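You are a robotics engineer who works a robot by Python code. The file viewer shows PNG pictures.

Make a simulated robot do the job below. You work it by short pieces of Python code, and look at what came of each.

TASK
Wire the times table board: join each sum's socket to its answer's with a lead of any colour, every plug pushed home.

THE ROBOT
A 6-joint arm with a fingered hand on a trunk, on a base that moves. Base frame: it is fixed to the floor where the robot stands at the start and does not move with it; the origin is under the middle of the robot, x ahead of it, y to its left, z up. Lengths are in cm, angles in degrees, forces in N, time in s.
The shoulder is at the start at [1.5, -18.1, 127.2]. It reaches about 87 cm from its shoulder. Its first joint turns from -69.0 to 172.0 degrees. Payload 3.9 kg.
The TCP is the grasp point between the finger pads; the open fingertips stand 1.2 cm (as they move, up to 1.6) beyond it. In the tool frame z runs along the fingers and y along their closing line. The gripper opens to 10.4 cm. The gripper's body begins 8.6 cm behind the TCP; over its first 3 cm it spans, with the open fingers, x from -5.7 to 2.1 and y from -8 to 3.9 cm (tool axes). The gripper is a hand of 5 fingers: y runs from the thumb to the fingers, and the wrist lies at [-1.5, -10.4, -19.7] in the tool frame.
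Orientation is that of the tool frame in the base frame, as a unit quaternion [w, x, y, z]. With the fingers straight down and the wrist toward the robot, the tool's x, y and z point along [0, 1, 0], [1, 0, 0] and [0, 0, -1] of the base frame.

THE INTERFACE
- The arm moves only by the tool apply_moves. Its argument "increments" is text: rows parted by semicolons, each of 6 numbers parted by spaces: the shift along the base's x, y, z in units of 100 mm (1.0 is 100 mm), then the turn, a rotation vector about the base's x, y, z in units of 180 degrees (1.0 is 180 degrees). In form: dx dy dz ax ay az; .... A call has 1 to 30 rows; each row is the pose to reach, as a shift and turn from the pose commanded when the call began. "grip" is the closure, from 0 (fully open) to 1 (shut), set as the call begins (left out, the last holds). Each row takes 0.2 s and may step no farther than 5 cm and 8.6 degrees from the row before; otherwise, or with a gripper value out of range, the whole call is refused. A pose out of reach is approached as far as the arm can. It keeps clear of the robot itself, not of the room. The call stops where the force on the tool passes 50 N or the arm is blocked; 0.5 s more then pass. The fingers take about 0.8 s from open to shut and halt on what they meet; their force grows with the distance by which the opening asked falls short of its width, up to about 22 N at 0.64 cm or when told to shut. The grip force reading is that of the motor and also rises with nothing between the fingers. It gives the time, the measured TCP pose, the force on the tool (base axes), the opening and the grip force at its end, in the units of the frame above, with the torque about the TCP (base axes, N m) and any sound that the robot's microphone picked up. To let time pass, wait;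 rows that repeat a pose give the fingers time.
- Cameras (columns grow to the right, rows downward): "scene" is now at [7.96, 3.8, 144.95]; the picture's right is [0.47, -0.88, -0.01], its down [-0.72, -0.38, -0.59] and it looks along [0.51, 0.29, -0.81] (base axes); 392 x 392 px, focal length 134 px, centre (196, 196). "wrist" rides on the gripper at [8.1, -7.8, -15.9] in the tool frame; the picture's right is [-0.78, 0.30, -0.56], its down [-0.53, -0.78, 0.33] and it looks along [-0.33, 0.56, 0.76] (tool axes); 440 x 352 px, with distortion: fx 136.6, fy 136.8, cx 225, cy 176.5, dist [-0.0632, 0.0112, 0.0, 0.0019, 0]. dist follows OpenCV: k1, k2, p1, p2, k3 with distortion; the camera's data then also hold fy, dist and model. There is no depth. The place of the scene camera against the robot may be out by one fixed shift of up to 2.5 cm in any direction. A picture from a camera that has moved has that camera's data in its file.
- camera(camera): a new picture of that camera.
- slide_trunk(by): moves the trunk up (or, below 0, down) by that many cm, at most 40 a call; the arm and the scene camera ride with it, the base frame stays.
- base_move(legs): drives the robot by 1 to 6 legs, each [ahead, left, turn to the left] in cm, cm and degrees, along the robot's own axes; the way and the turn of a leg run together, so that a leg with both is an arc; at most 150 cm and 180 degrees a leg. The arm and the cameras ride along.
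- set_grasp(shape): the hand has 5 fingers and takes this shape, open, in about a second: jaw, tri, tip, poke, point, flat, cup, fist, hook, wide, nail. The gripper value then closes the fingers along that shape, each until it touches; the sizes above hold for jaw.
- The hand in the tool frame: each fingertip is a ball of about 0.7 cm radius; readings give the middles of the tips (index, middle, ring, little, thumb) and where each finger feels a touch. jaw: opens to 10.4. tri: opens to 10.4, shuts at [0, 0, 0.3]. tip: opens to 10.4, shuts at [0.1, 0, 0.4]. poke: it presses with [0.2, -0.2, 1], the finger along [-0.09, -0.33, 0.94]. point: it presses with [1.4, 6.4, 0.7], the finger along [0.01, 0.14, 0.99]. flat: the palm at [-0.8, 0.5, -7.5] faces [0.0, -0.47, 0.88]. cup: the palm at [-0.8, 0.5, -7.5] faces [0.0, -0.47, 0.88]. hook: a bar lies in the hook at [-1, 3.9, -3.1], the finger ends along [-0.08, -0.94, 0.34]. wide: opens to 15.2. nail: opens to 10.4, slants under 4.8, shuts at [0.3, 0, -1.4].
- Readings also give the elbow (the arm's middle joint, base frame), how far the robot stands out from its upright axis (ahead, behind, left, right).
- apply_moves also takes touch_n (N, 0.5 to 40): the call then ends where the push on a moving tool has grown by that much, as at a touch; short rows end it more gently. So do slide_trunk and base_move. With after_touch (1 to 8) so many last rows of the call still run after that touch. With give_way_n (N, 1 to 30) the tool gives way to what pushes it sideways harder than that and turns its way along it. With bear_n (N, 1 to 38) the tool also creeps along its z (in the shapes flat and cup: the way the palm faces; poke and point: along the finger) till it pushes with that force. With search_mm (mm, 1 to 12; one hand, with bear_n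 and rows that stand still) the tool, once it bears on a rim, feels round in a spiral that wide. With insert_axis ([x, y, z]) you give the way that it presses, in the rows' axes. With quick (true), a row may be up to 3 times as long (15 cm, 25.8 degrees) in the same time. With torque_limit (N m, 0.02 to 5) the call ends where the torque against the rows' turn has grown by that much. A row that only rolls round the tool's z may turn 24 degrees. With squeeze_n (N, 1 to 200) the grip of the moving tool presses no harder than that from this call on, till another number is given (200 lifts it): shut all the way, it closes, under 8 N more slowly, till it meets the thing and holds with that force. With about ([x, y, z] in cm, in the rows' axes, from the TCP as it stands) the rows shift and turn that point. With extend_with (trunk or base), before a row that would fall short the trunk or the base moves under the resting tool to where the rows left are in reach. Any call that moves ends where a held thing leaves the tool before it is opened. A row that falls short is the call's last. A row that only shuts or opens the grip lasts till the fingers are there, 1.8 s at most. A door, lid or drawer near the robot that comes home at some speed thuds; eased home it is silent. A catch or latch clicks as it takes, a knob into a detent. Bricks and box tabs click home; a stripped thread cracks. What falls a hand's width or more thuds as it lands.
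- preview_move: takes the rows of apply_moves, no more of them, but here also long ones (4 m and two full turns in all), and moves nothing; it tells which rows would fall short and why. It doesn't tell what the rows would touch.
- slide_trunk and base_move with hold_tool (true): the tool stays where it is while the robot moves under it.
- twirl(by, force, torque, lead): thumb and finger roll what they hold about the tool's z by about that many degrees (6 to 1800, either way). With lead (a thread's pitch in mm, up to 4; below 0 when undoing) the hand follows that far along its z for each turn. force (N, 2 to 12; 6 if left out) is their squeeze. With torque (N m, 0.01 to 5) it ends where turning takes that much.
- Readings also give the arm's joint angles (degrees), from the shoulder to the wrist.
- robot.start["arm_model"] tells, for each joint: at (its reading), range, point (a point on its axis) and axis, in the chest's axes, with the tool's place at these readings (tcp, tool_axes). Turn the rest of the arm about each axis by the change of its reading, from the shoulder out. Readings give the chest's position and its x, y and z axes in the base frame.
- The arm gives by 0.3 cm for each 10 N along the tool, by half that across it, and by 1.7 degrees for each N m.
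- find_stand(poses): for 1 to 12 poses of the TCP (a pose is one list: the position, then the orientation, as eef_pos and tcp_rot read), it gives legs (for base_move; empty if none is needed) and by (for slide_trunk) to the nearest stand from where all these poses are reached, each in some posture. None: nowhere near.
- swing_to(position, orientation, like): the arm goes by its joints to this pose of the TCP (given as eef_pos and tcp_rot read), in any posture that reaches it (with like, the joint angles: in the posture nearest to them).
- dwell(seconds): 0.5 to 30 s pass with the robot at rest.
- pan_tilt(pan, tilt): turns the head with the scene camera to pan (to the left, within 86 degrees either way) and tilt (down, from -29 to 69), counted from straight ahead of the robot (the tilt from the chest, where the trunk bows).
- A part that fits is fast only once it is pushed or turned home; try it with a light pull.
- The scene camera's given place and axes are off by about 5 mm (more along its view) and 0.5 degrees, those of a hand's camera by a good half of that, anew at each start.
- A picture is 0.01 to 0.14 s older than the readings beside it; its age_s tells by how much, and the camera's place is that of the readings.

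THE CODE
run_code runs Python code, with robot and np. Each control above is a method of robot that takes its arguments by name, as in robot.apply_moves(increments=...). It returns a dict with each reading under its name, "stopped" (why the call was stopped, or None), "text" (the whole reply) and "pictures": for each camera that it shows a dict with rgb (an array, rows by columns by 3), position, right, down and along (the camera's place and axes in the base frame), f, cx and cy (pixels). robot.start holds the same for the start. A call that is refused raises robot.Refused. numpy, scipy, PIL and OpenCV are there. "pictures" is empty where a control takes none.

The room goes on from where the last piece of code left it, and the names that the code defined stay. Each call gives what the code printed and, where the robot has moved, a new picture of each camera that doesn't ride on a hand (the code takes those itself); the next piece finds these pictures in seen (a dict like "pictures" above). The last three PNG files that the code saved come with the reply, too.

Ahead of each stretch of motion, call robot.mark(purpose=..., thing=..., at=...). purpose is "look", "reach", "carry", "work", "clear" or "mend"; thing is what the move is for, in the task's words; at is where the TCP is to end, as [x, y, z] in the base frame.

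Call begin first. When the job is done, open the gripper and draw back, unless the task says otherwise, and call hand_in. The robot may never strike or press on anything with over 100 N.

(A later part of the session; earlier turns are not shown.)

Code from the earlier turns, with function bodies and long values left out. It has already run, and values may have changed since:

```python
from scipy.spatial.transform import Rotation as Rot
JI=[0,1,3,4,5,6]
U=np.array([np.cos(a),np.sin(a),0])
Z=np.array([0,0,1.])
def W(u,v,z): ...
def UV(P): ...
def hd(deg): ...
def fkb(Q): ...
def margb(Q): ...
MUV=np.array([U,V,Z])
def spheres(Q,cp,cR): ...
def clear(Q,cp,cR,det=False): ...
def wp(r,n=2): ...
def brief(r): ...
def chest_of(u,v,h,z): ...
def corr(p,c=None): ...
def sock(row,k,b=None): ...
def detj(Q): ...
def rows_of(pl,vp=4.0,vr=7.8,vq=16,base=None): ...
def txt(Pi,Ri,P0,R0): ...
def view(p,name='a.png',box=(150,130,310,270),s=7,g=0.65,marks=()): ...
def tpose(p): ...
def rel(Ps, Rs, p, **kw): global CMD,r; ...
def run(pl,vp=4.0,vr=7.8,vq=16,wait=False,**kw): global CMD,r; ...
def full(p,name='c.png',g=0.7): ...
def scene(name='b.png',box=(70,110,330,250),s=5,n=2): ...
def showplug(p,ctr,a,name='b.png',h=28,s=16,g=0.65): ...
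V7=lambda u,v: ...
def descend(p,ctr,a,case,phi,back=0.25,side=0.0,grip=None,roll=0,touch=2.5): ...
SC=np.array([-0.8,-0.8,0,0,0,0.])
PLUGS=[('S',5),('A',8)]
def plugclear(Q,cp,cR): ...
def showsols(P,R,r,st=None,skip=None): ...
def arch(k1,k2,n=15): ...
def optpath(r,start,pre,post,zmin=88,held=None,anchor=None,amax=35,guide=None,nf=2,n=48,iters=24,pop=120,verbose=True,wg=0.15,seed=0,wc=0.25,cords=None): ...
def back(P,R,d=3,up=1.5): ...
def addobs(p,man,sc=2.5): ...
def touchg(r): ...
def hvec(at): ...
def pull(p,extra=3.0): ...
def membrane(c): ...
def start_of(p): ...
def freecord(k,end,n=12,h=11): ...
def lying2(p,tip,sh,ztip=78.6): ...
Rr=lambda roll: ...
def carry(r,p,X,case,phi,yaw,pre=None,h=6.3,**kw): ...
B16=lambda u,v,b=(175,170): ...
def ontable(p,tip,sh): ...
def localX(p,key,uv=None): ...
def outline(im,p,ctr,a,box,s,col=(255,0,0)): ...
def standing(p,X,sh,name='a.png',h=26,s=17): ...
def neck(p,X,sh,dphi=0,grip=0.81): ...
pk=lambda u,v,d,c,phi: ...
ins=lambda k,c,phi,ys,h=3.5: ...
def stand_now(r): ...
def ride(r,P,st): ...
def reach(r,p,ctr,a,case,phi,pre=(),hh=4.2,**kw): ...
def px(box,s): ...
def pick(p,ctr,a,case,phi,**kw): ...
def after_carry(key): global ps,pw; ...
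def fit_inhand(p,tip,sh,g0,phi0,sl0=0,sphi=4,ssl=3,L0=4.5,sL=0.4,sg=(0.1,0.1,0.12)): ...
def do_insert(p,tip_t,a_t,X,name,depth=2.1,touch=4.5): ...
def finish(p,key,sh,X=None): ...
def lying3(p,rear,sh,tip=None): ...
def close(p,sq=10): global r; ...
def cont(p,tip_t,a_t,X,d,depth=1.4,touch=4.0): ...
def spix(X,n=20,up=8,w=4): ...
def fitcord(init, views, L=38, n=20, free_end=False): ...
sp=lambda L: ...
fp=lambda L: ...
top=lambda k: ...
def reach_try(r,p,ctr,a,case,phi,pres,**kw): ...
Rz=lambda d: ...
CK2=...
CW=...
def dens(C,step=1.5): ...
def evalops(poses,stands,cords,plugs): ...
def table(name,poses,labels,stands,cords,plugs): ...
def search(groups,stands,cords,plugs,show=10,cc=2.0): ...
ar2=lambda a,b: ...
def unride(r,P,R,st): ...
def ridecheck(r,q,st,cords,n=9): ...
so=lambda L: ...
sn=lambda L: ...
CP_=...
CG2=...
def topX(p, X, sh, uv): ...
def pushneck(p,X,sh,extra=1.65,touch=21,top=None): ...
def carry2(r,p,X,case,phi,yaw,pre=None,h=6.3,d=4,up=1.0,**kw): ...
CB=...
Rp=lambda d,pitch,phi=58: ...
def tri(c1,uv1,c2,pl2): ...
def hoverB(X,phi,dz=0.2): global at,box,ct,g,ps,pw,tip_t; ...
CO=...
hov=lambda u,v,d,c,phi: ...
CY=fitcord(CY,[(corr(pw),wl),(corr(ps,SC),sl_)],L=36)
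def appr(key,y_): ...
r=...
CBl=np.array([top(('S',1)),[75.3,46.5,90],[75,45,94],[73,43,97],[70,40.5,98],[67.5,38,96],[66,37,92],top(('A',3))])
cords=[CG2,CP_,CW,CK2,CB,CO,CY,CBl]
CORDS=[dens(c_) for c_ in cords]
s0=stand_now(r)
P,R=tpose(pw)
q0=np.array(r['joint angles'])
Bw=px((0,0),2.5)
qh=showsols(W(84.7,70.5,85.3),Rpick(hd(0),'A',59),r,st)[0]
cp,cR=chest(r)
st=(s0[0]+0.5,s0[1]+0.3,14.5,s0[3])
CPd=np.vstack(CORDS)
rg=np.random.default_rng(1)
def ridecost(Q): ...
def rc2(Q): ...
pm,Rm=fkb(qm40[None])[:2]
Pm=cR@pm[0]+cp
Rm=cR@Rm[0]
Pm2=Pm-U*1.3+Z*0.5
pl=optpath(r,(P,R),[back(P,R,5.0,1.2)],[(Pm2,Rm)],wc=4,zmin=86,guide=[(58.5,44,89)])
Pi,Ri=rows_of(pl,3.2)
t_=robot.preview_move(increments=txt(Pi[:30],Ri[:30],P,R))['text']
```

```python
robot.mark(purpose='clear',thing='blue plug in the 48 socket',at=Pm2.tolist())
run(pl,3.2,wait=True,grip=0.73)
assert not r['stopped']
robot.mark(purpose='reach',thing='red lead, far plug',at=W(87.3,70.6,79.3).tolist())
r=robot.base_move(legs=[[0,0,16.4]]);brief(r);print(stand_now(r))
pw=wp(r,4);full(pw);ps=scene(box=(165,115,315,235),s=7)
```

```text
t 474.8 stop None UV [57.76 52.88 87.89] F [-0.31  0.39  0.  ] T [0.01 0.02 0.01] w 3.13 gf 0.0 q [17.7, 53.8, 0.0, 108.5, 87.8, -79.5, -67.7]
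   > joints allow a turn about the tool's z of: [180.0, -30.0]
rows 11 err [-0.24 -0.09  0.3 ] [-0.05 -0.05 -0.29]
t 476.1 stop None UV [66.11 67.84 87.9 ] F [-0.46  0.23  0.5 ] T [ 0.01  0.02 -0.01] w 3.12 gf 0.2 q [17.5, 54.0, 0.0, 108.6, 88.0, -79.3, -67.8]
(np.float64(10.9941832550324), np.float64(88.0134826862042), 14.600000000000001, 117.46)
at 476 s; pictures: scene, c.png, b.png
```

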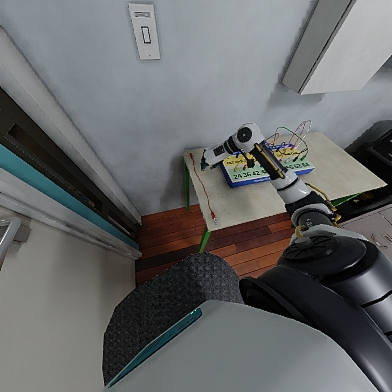

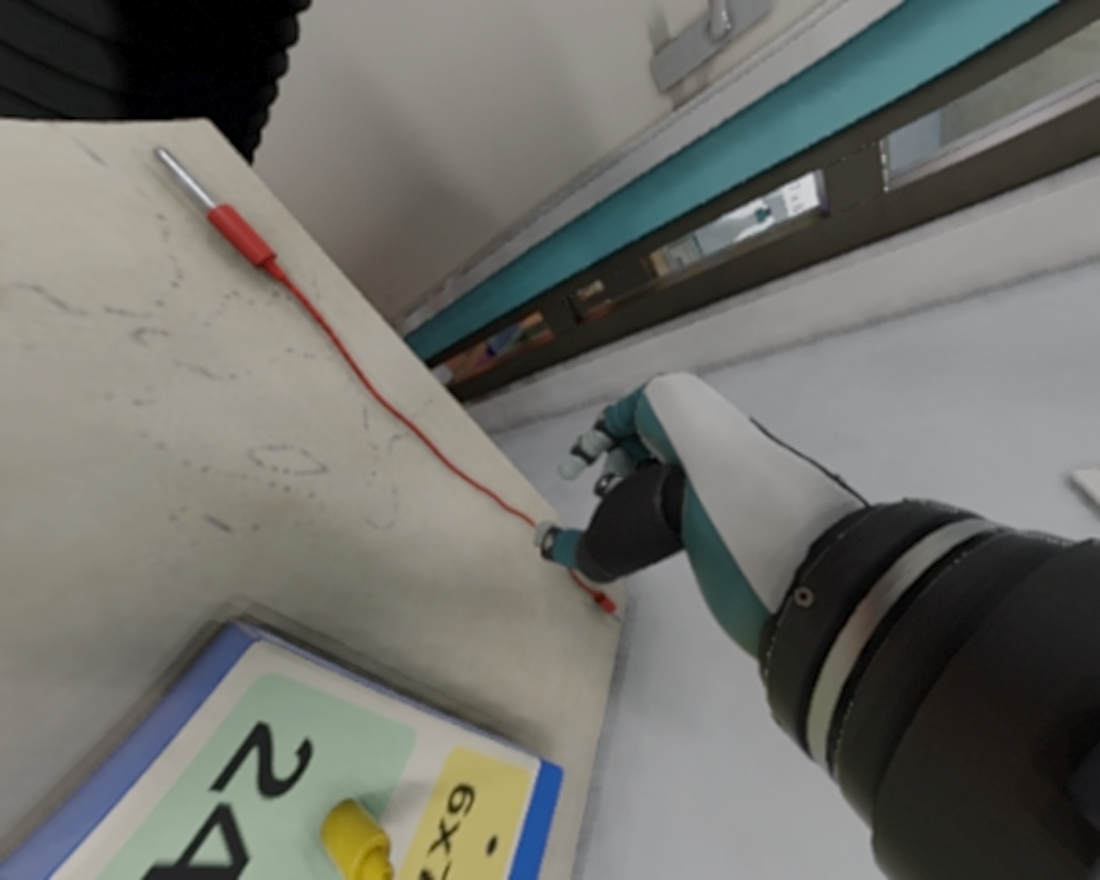

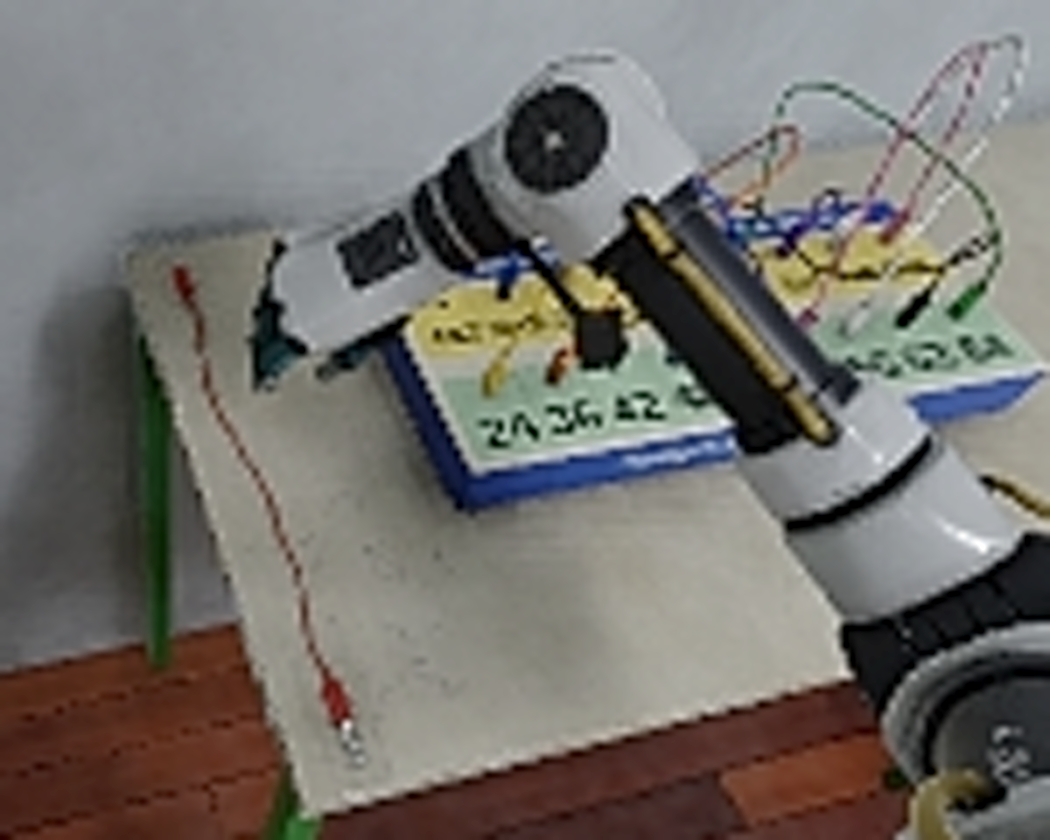

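```python
ctr=W(87.3,70.6,78.65);a=hd(0)
pl=reach(r,pw,ctr,a,'A',59,pre=[],wc=2,zmin=85);print(np.round(pl['Q'][::9][:,JI]))
```

```text
ok True cost 15.5 marg 23 det -33.8..-13.0 hand 4.7 arm 8.3 rows 27 end [ 47.   0.  53. -44. -79. 117.]
    hand table 4.7 step 89 part 6
    (66 68 87.9) (68 68 87.7) (71 68 87.5) (73 68 87.3) (74 69 87.1) (76 69 87.0) (77 69 86.9) (79 70 86.8) (80 70 86.5) (81 70 86.3) (83 70 86.4) (84 70 86.4) (84 71 85.0)
    plugs [11.2 11.6 12.4 13.  13.8 14.8 15.8 15.5 15.3 15.7 17.  17.7] 
    cords [ 7.5  8.   8.8  9.9 11.4 13.5 15.8 16.  15.8 16.2 17.6 18.4]
   [ 54.   1.  34. -46. -70. 126.] e 0.00 marg 24 det -23.3 hand 1.1 arm 11.0
would fall short: row 26, 27 (row 26: the arm is stretched; short by 1.0 cm and 171.0 degrees; another posture of the arm reaches the last pose; with extend_with the robot looks for a place from which the rows are in reach)
[[ 18.  54. 108.  88. -79. -69.]
 [ 22.  47. 105.  76. -80. -52.]
 [ 26.  40. 102.  63. -81. -35.]
 [ 30.  33.  98.  49. -83. -16.]
 [ 34.  27.  94.  33. -85.   3.]
 [ 38.  20.  89.  17. -88.  23.]
 [ 42.  14.  82.   0. -90.  43.]
 [ 44.   8.  75. -16. -89.  68.]
 [ 47.   3.  65. -33. -86.  95.]
 [ 48.   0.  57. -43. -83. 113.]]
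at 476 s; pictures: scene
```

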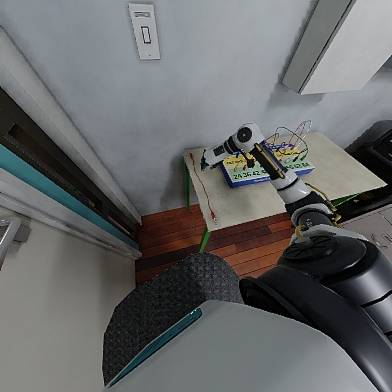

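```python
def txt(Ps,Rs,P0,R0):
    out=[];prev=np.zeros(3)
    for P_,R_ in zip(Ps,Rs):
        v=Rot.from_matrix(R_@R0.T).as_rotvec();n_=np.linalg.norm(v)
        if n_>2.0:
            v2=v*(1-2*np.pi/n_)
            if np.linalg.norm(v2-prev)<np.linalg.norm(v-prev): v=v2
        prev=v;out.append(' '.join('%.5f'%x for x in np.r_[(np.array(P_)-P0)/10,v/np.pi]))
    return '; '.join(out)
P,R=tpose(pw);Pi,Ri=rows_of(pl);print(txt(Pi,Ri,P,R).split('; ')[-4:])
t_=robot.preview_move(increments=txt(Pi[:30],Ri[:30],P,R))['text'];print(t_[:400])
```

```text
['1.58135 0.64752 -0.14688 0.30267 0.17996 -0.90120', '1.63273 0.69028 -0.14959 0.35496 0.16913 -0.91714', '1.69273 0.73501 -0.30820 0.40413 0.16112 -0.92670', '1.68807 0.73515 -0.50583 0.40207 0.16103 -0.92590']
every row is in reach
fingertips at the last pose, as now bent (base frame): [[63.8, 87.9, 82.5], [60.0, 89.5, 86.5], [58.1, 89.3, 86.3], [56.9, 89.0, 86.2], [62.7, 92.1, 82.5]]
at 476 s; pictures: scene
```

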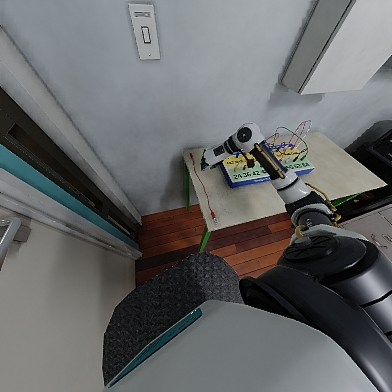

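```python
pl['ok']=True
robot.mark(purpose='reach',thing='red lead, far plug',at=(ctr+Z*0.6).tolist())
run(pl,4.0,grip=0.73)
pw=wp(r,5);im,box=showplug(pw,ctr,a,name='a.png',h=28,s=16);full(pw);print(box,r['fingertips']);pw_red=pw;ps=scene(box=(165,115,315,235),s=7)
```

```text
t 481.9 stop None UV [84.21 70.53 82.9 ] F [-0.05 -0.19  0.1 ] T [ 0.02 -0.01 -0.01] w 3.12 gf 0.0 q [46.9, 0.1, 0.0, 54.0, -44.1, -80.1, 116.7]
   > joints allow a turn about the tool's z of: [60.0, -230.0]
rows 27 err [-0.09 -0.07  0.05] [-0.13  0.22 -0.  ]
[171 175 239 231] [[0.0, 2.07, 0.34], [-0.79, -0.41, -4.79], [-2.49, -0.67, -5.64], [-3.69, -0.84, -6.12], [0.02, -2.19, 0.32]]
at 482 s; pictures: scene, a.png, c.png, b.png
```

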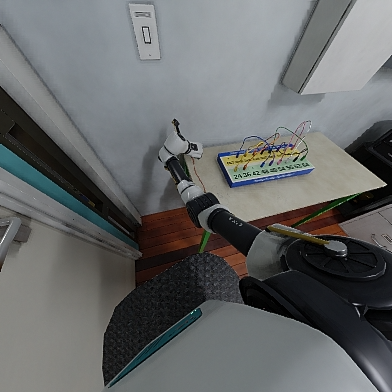

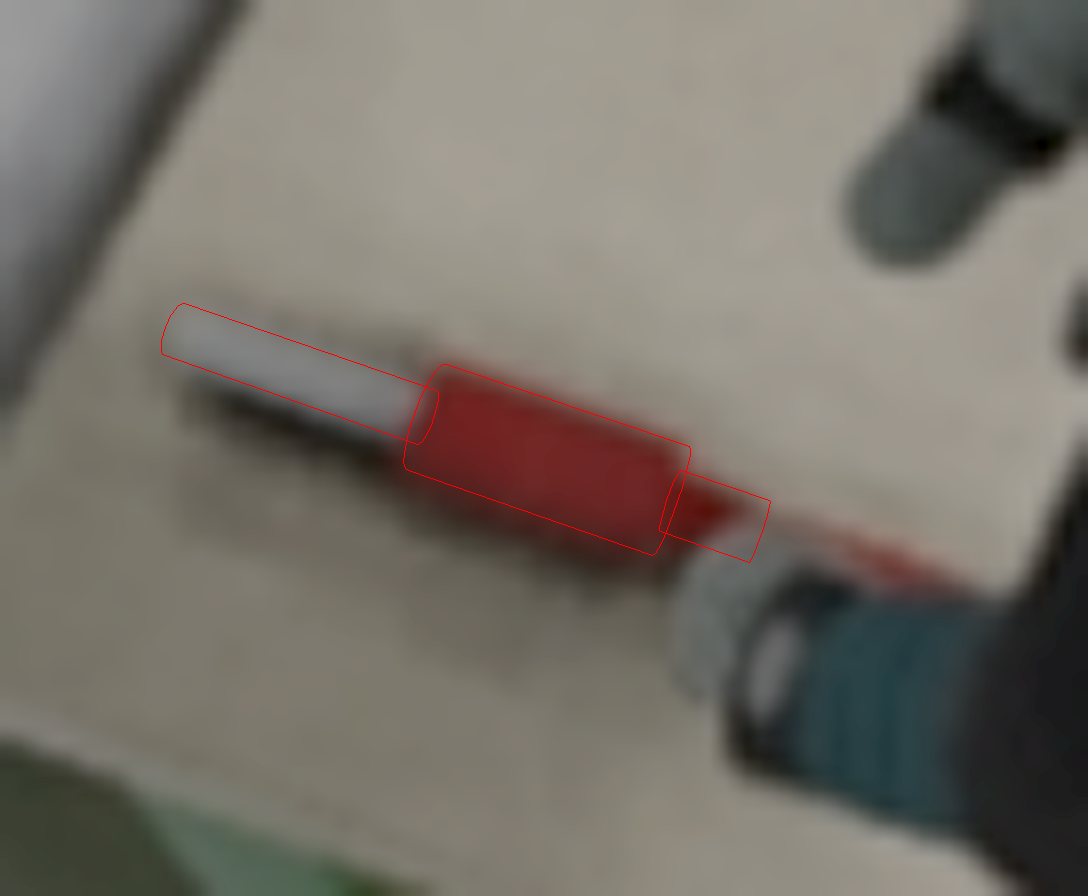

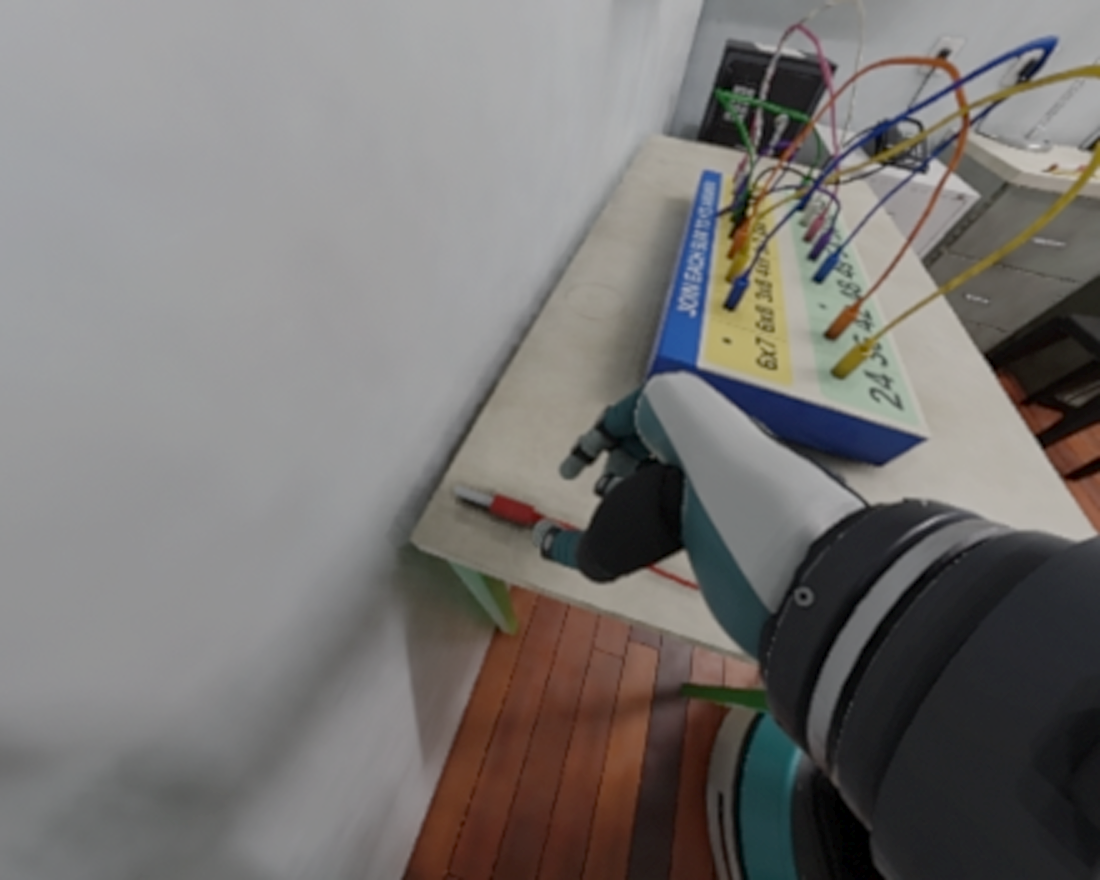

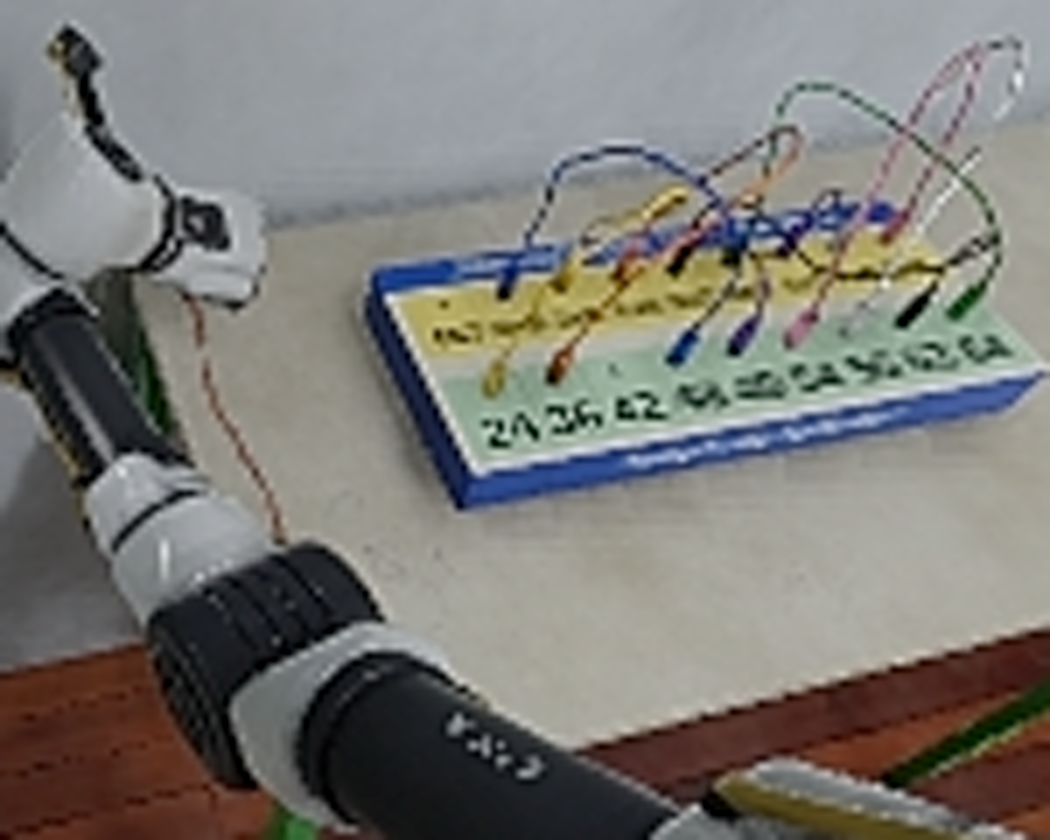

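```python
B=px(box,16);ctr,a=lying2(pw,B(170,333),B(417,419))
Pt,Rt=descend(pw,ctr,a,'A',59,grip=0.73)
pw=wp(r,3);P,R=tpose(pw);print('down at',UV(P),'off',UV(P-Pt),r['fingertips'])
im,box=showplug(pw,ctr,a,name='a.png',h=28,s=16)
```

```text
pin 2.96 ctr [87.37 70.67 78.65] dir -0.4
hand clearance 1.08 6 target [86.86 70.67 79.27]
t 485.5 stop stopped in row 14: the force on the tool changed by as much as was asked; the commanded pose now lies on the row's line, as far along as the tool got UV [87.04 70.44 79.26] F [-1.24  0.02  1.2 ] T [0.   0.01 0.02] w 2.89 gf 0.1 q [53.9, 0.9, 0.0, 34.0, -46.1, -70.7, 126.3]
   > touch: [-, -, -, -, [-0.5, -2.42, 1.34]]
   > joints allow a turn about the tool's z of: [20.0, -190.0]
   > stopped in row 14: the force on the tool changed by as much as was asked; the commanded pose now lies on the row's line, as far along as the tool got
down at [86.9  70.54 79.34] off [ 0.04 -0.14  0.07] [[0.0, 2.07, 0.34], [-0.79, -0.41, -4.79], [-2.49, -0.67, -5.64], [-3.69, -0.84, -6.12], [0.02, -2.19, 0.32]]
at 485 s; pictures: scene, a.png
```

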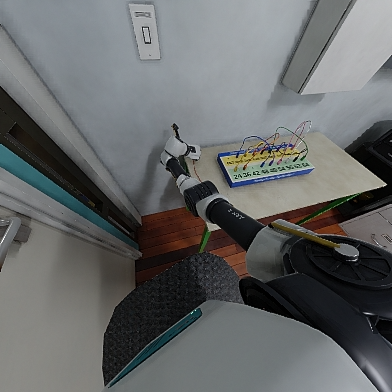

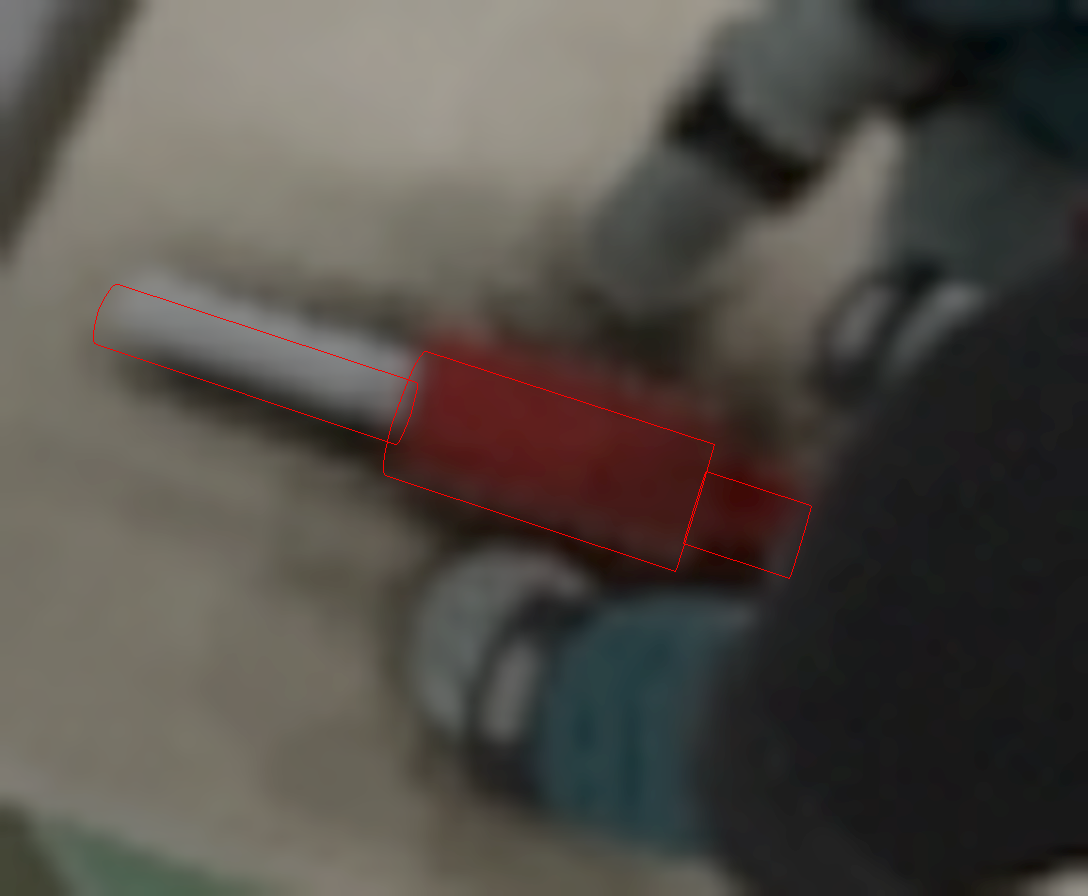

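```python
P,R=tpose(pw)
rel([P-Z*0.06],[R],pw,grip=1.0,squeeze_n=10)
if touchg(r) is None or r['gripper_force']<2: r=robot.dwell(seconds=0.5);brief(r)
print(r['fingertips'],'g',touchg(r));pw=wp(r,3)
view(pw,name='a.png',box=(175,170,245,220),s=16);
```

```text
t 486.4 stop None UV [87.07 70.62 79.23] F [-1.56  0.73  4.5 ] T [ 0.1  -0.03 -0.01] w 0.02 gf 6.9 q [54.1, 0.8, 0.0, 33.8, -46.2, -70.5, 126.4]
   > touch: [[0.0, 0.67, 0.6], -, -, -, [-0.24, -1.12, 0.87]]
   > joints allow a turn about the tool's z of: [20.0, -190.0]
[[0.11, 1.17, 0.5], [-0.79, -0.41, -4.79], [-2.49, -0.67, -5.64], [-3.69, -0.84, -6.12], [0.19, -1.34, 0.31]] g [-0.12 -0.23  0.73]
at 486 s; pictures: scene, a.png
```

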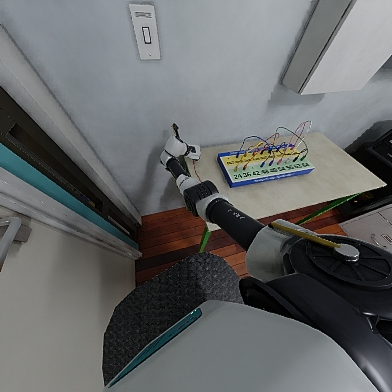

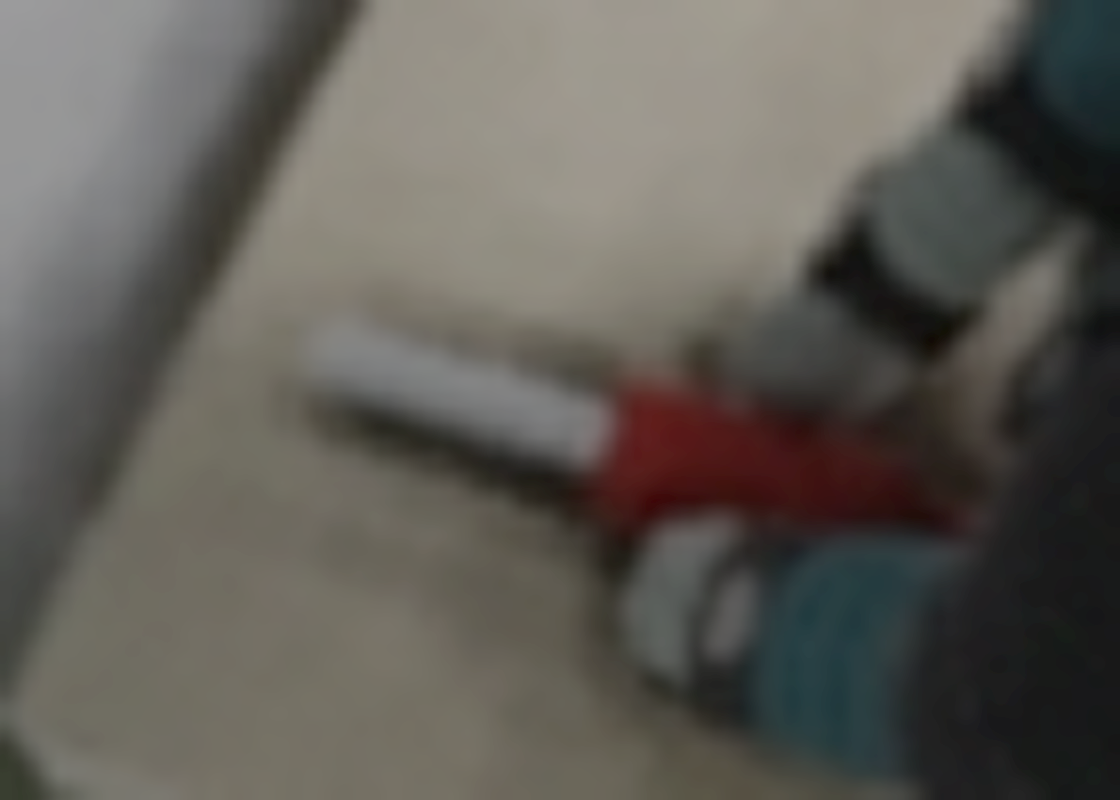

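```python
P,R=tpose(pw);A_,B_=ontable(pw,B16(300,352),B16(605,443))
robot.mark(purpose='carry',thing='red plug to the 6x7 socket',at=(sock('S',0)+Z*6.2).tolist())
rel([P+Z*0.15,P+Z*0.35,P+Z*0.7,P+Z*1.3],[R]*4,pw)
print(r['fingertips'],'g',touchg(r));pw=wp(r,3)
view(pw,name='a.png',box=(175,170,245,220),s=16);
```

```text
on table: tip [ 3.84 -0.06  3.09] sh [1.26 0.02 1.49] phi 58.4 slope -1.6 len 3.04
t 487.6 stop None UV [87.03 70.35 80.44] F [-0.75  0.3  -0.5 ] T [-0.03 -0.03  0.  ] w 0.63 gf 4.6 q [53.6, 0.8, 0.0, 37.0, -45.6, -72.6, 124.3]
   > touch: [[0.04, 0.55, 0.47], -, -, -, [0.0, -0.72, 0.44]]
   > joints allow a turn about the tool's z of: [20.0, -190.0]
[[0.15, 1.1, 0.36], [-0.78, -0.26, -5.61], [-2.51, -0.63, -6.39], [-3.6, -0.7, -6.85], [-0.04, -1.22, 0.27]] g [ 0.02 -0.08  0.45]
at 488 s; pictures: scene, a.png
```

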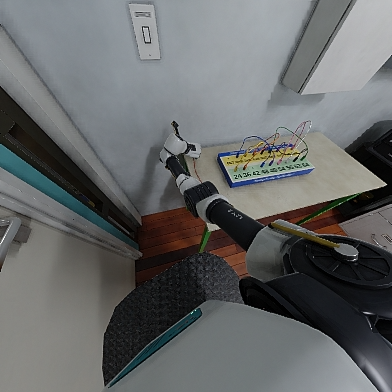

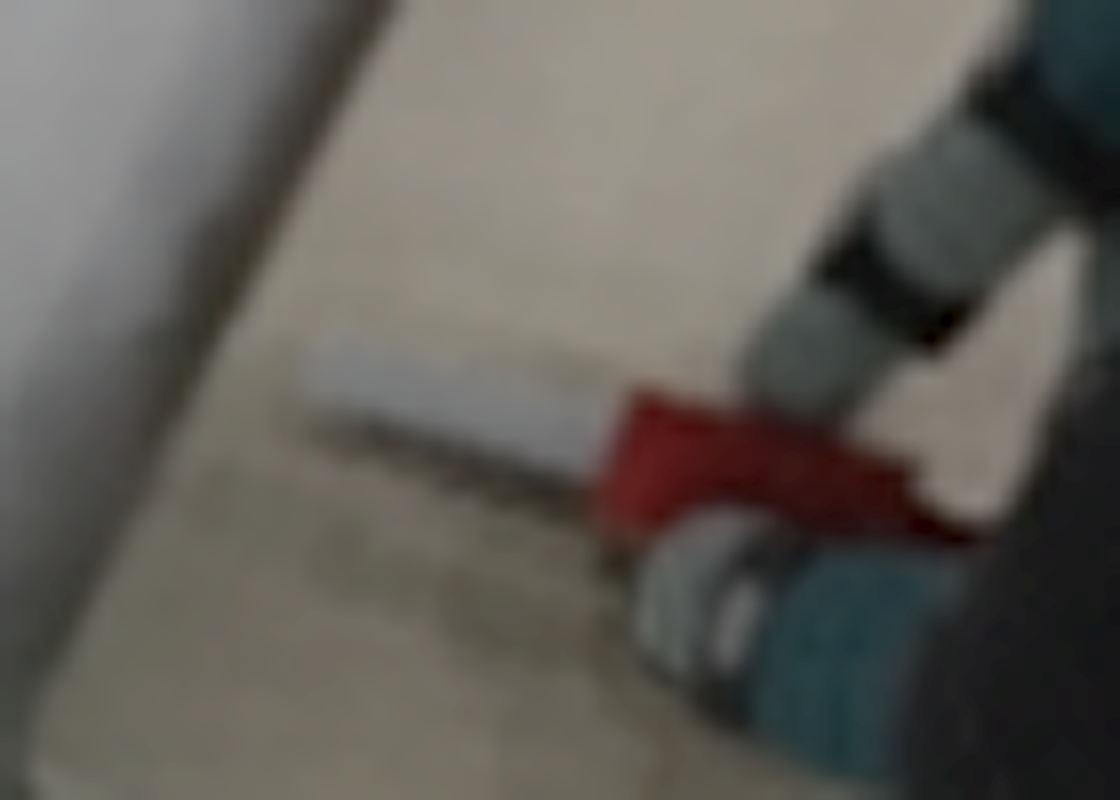

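```python
Bs=px((165,115),7);cw=corr(pw_red);cs=corr(ps,SC)
L_=lambda B,l:[B(*x) for x in l]
CBl=fitcord(CBl,[(cw,L_(Bw,[(745,275),(775,232),(810,192),(845,152),(885,122),(935,98),(985,68),(1025,47),(1053,42),(1040,65),(1010,92),(975,125),(935,155),(895,188),(860,225),(838,255)])),
 (cs,L_(Bs,[(520,258),(540,215),(555,170),(585,153),(625,148),(660,158),(700,180),(730,210),(750,245),(735,278),(710,305),(695,325)]))],L=37)
CO=fitcord(CO,[(cw,L_(Bw,[(748,222),(770,185),(800,140),(835,95),(875,68),(920,60),(950,68),(965,105),(958,155),(935,205),(900,255),(862,300)])),
 (cs,L_(Bs,[(635,252),(660,215),(700,175),(745,148),(785,128),(800,145),(770,175),(725,210),(680,245),(640,285),(600,320),(572,350)]))],L=37)
CY=fitcord(CY,[(cw,L_(Bw,[(745,250),(765,220),(800,197),(860,170),(920,133),(980,100),(1040,78),(1095,70),(1115,100),(1100,150),(1070,195),(1020,240),(960,280),(900,318),(872,345)])),
 (cs,L_(Bs,[(572,258),(590,235),(625,215),(660,197),(688,190),(672,208),(630,235),(590,268),(545,315),(505,355)]))],L=37)
for C_ in (CBl,CO,CY): print(np.round(C_).astype(int).tolist())
cords=[CG2,CP_,CW,CK2,CB,CO,CY,CBl];CORDS=[dens(c_) for c_ in cords]
ys=[-20,-10,0,10,20]
o,QQ=evalops(ins(('S',0),'A',58,ys,h=3.2)+ins(('S',0),'A',58,ys,h=6.2),[stand_now(r)],cords,PLUGS);print(np.round(np.c_[ys+ys,o[0]],1))
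P,R=tpose(pw);X=sock('S',0)
pl=carry2(r,pw,X,'A',58,-5,pre=[(P+Z*1.8,R)],zmin=85,wc=1,d=4,up=1.5,h=6.2)
```

```text
cost 107.1
cost 26.0
cost 33.2
[[75, 47, 87], [75, 47, 88], [75, 47, 90], [74, 47, 91], [74, 47, 93], [74, 47, 94], [73, 46, 95], [72, 44, 96], [71, 43, 97], [69, 43, 99], [66, 44, 101], [67, 42, 99], [68, 40, 98], [67, 39, 97], [64, 38, 95], [64, 37, 93], [65, 37, 92], [65, 36, 90], [65, 37, 88], [65, 37, 87]]
[[75, 37, 87], [75, 36, 88], [74, 35, 90], [74, 34, 92], [73, 33, 93], [73, 32, 95], [72, 32, 97], [71, 32, 98], [69, 34, 99], [69, 35, 99], [69, 37, 100], [67, 39, 99], [66, 40, 98], [65, 41, 97], [65, 42, 96], [64, 44, 94], [65, 45, 92], [65, 45, 90], [65, 46, 88], [66, 47, 87]]
[[75, 42, 87], [75, 41, 89], [74, 41, 90], [72, 41, 92], [71, 41, 93], [70, 42, 94], [68, 42, 96], [67, 42, 97], [66, 43, 99], [65, 44, 100], [64, 46, 100], [63, 48, 99], [63, 50, 98], [63, 51, 96], [63, 51, 94], [63, 50, 92], [64, 52, 92], [64, 52, 90], [65, 52, 89], [66, 52, 87]]
[[-20.   34.5   3.8   7.3   4.9   5.1  16.2]
 [-10.   36.8   3.8   5.7   5.3   5.4  14.2]
 [  0.   39.    3.8   4.7   5.5   5.7  11.9]
 [ 10.   42.2   3.8   4.3   4.9   5.6   9.6]
 [ 20.   46.7   3.8   4.8   4.4   5.1   7.4]
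 [-20.   31.9   6.8   8.3   6.2   5.2  16.3]
 [-10.   36.9   6.8   6.6   6.5   5.6  14.8]
 [  0.   39.5   6.8   5.8   6.5   5.9  12.7]
 [ 10.   43.    6.8   5.4   6.    6.2  10.5]
 [ 20.   46.4   6.8   5.7   5.6   6.1   8.4]]
ok True cost 13.6 marg 24 det -34.2..-25.0 hand 2.4 arm 6.1 rows 18 end [ 32.  16.  79. -44. -75.  -5.]
    hand table 2.4 step 0 part 5
    (87 70 80.6) (87 70 82.7) (86 69 84.3) (84 67 85.6) (82 66 86.9) (81 65 88.0) (81 64 88.8) (80 63 89.4) (79 62 90.1) (78 60 90.8) (77 59 91.3) (76 57 91.0) (76 55 89.8)
    plugs [19.1 19.  17.6 16.2 15.1 14.7 14.5 13.7 12.4 10.3  8.6  6.5] 
    cords [20.  19.7 18.3 16.7 15.2 14.3 13.5 12.9 12.4 11.   9.1  7.1]
   [ 30.  15.  75. -45. -72.  -1.] e 0.00 marg 38 det -29.3 hand 3.2 arm 5.0
every row is in reach
    tip (92 70 80.1) (92 70 82.1) (90 70 83.3) (88 68 83.6) (86 67 84.1) (85 66 84.7) (84 65 85.2) (83 64 85.4) (81 62 85.7) (79 61 86.1) (77 59 86.5) (76 57 86.2) (75 54 85.0)
at 488 s; pictures: scene
```

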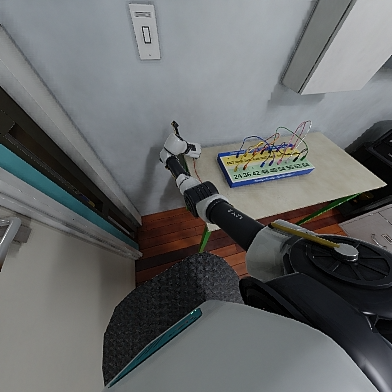

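```python
robot.mark(purpose='carry',thing='red plug to the 6x7 socket',at=(X+Z*6.2).tolist())
run(pl,3.0);after_carry(('S',0));ps=scene(box=(165,115,315,235),s=7)
```

```text
t 491.8 stop None UV [75.59 52.62 89.05] F [ 0.17 -0.15 -0.4 ] T [-0.01  0.01  0.02] w 0.48 gf 4.4 q [32.6, 15.0, 0.0, 78.8, -43.6, -76.1, -5.9]
   > touch: [[0.17, 0.62, 0.5], -, -, -, [0.13, -0.7, 0.49]]
   > joints allow a turn about the tool's z of: [90.0, -100.0]
rows 19 err [ 0.21  0.   -0.18] [ 0.68  0.48 -0.03]
[[0.15, 1.1, 0.36], [-0.78, -0.26, -5.61], [-2.51, -0.63, -6.39], [-3.6, -0.7, -6.85], [0.2, -1.32, 0.41]] [ 0.15 -0.04  0.49]
at 492 s; pictures: scene, a.png, c.png, b.png
```

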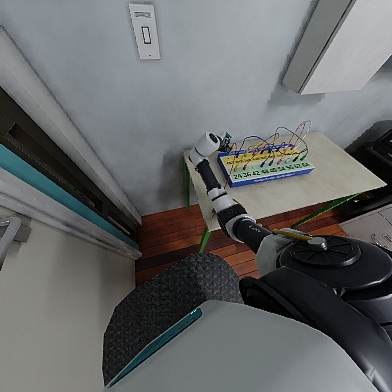

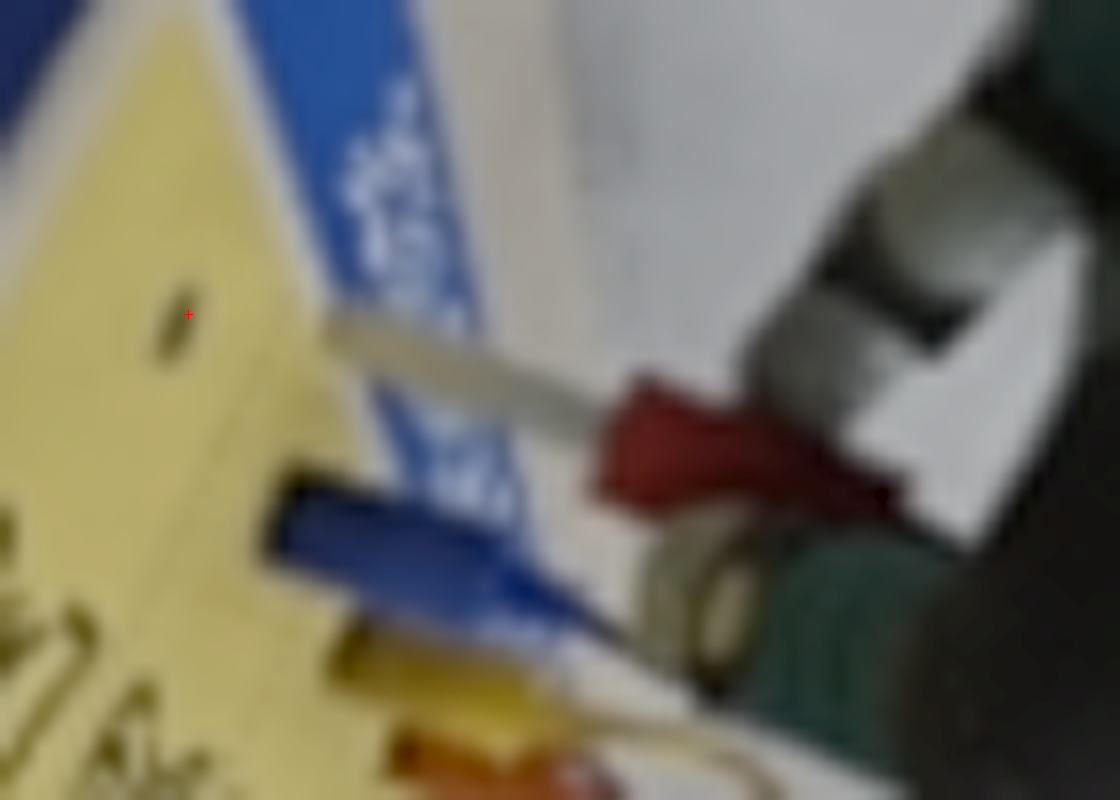

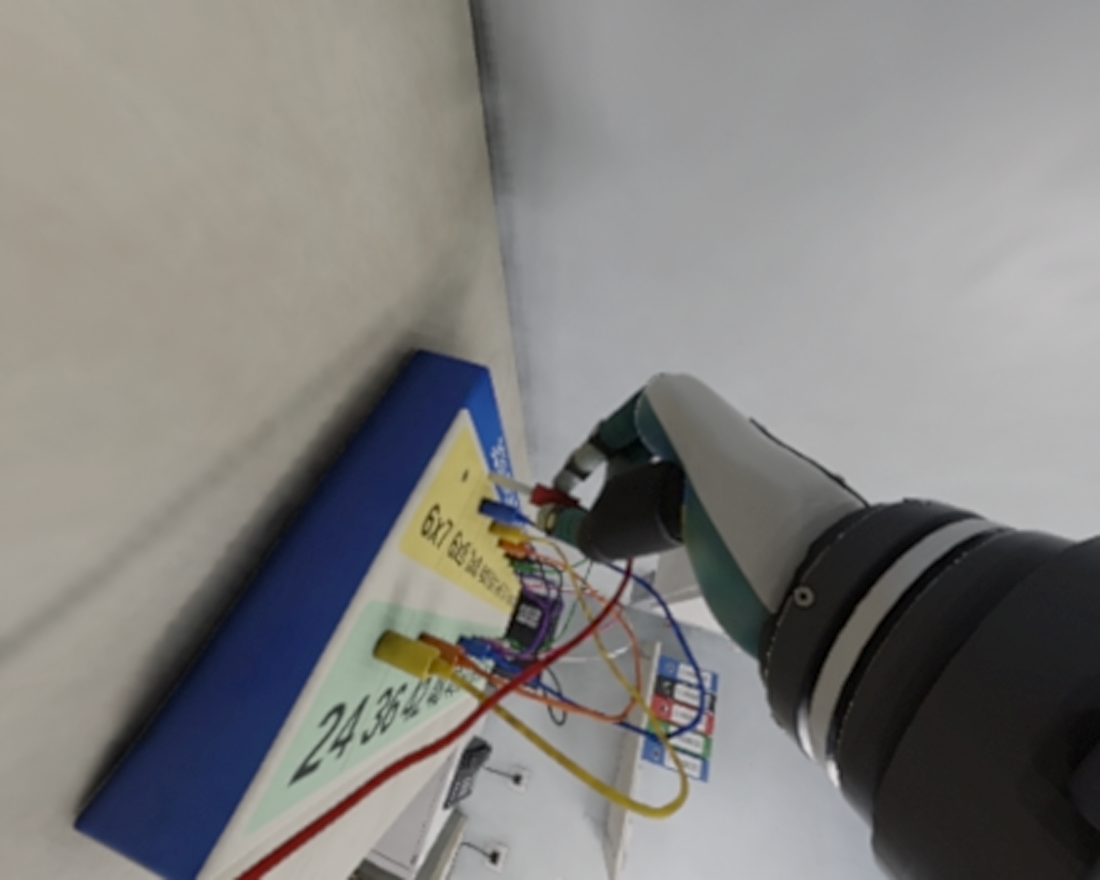

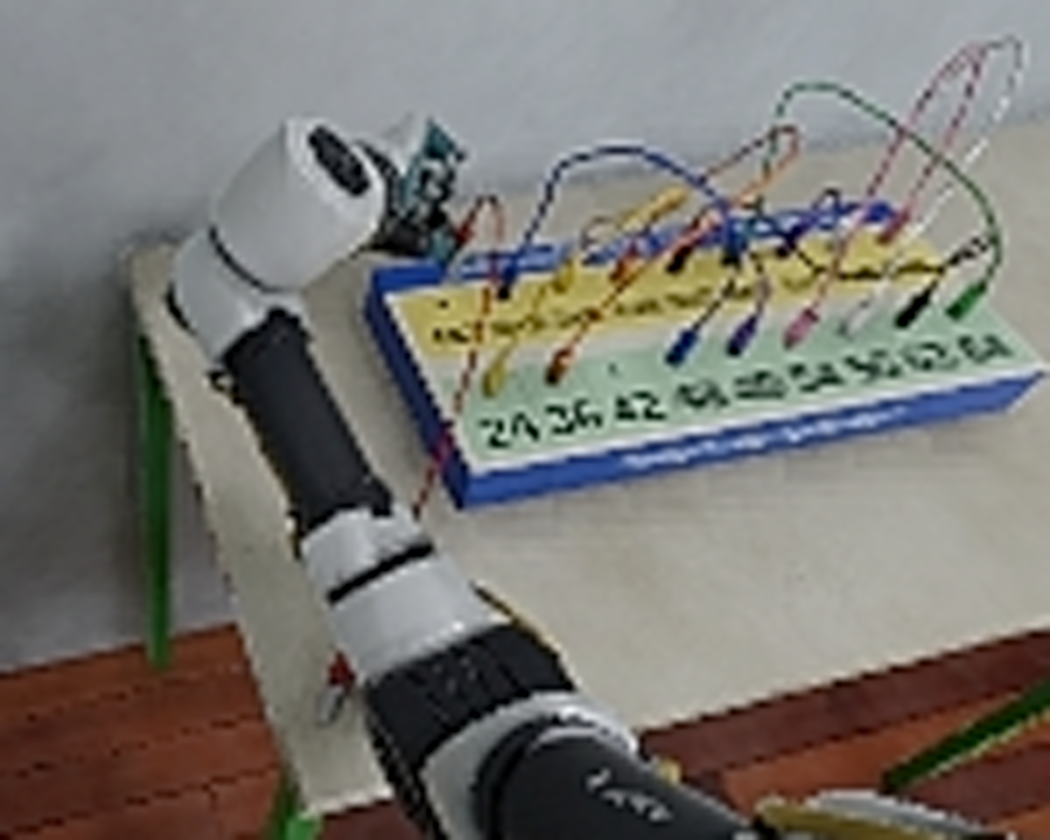

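```python
key=('S',0)
tip_t,a_t=fit_inhand(pw,B16(322,326),B16(606,438),touchg(r)*[1,0,1]+[0,-0.05,0],58.3,sl0=0,sphi=3,ssl=2.5)
X=localX(pw,key,B16(177,326))
P,R=tpose(pw);showplug(pw,P+R@(tip_t-a_t*4.4),R@a_t,name='a.png',h=26,s=17);
```

```text
g [ 0.13 -0.07  0.53] phi 57.2 slope 3.2 L 4.42 tip [3.84 0.18 2.92] sd [0.07 0.08 0.16] res [-0.79  0.15  0.78 -0.3  -0.21 -0.19  0.31 -0.37  1.3  -0.2 ]
socket off [-0.14 -0.02 -0.06]
at 492 s; pictures: a.png
```

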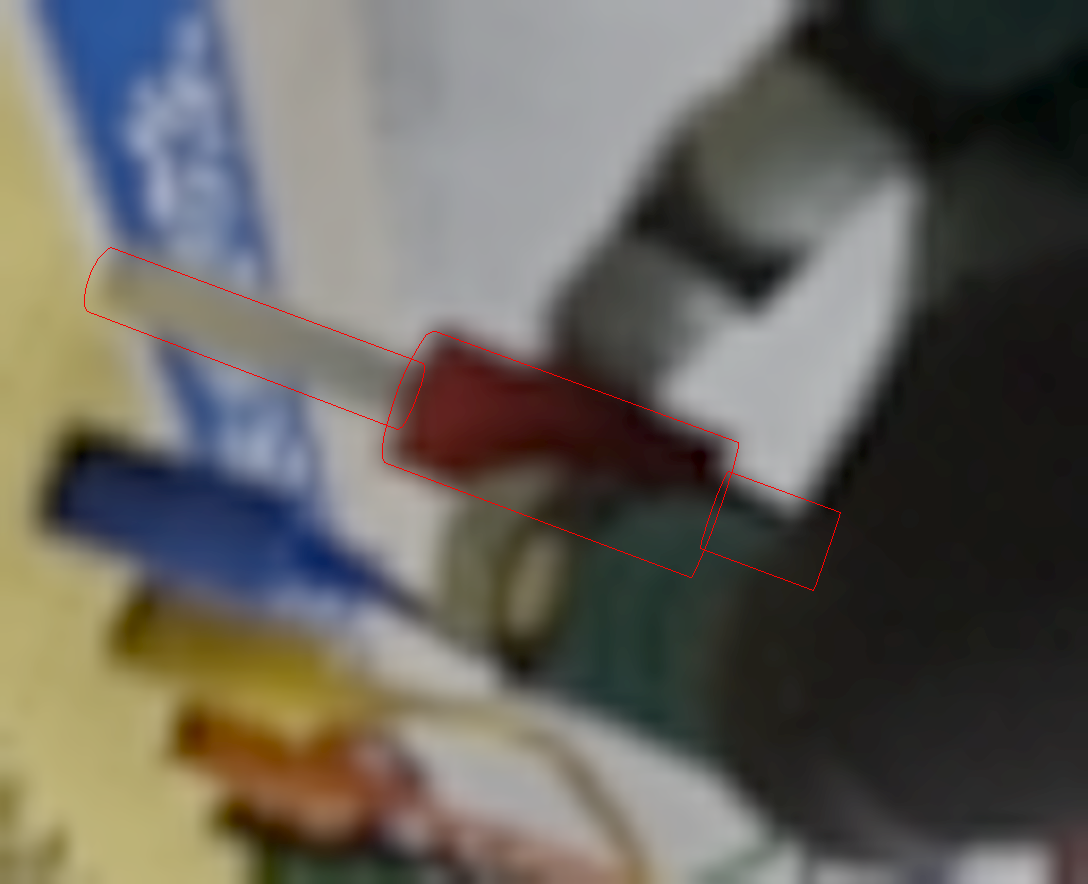

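```python
pw=do_insert(pw,tip_t,a_t,X,'red plug into the 6x7 socket',depth=1.45,touch=4.5)
```

```text
[ 33.  16.  78. -41. -77.  -8.] e 0.00 marg 38 det -29.4 hand 6.1 arm 6.3
   [ 32.  15.  75. -42. -75.  -5.] e 0.00 marg 38 det -29.6 hand 3.8 arm 5.8
t 495.2 stop None UV [75.43 52.52 86.69] F [-0.08  1.26  3.1 ] T [-0.03 -0.06  0.  ] w 0.54 gf 7.7 q [32.1, 15.0, 0.0, 75.8, -42.7, -75.3, -5.4]
   > touch: [[0.05, 0.72, 0.49], -, -, -, [0.03, -0.71, 0.31]]
   > joints allow a turn about the tool's z of: [80.0, -100.0]
tip - socket [ 0.11 -0.09 -1.06]
at 495 s; pictures: scene, a.png
```

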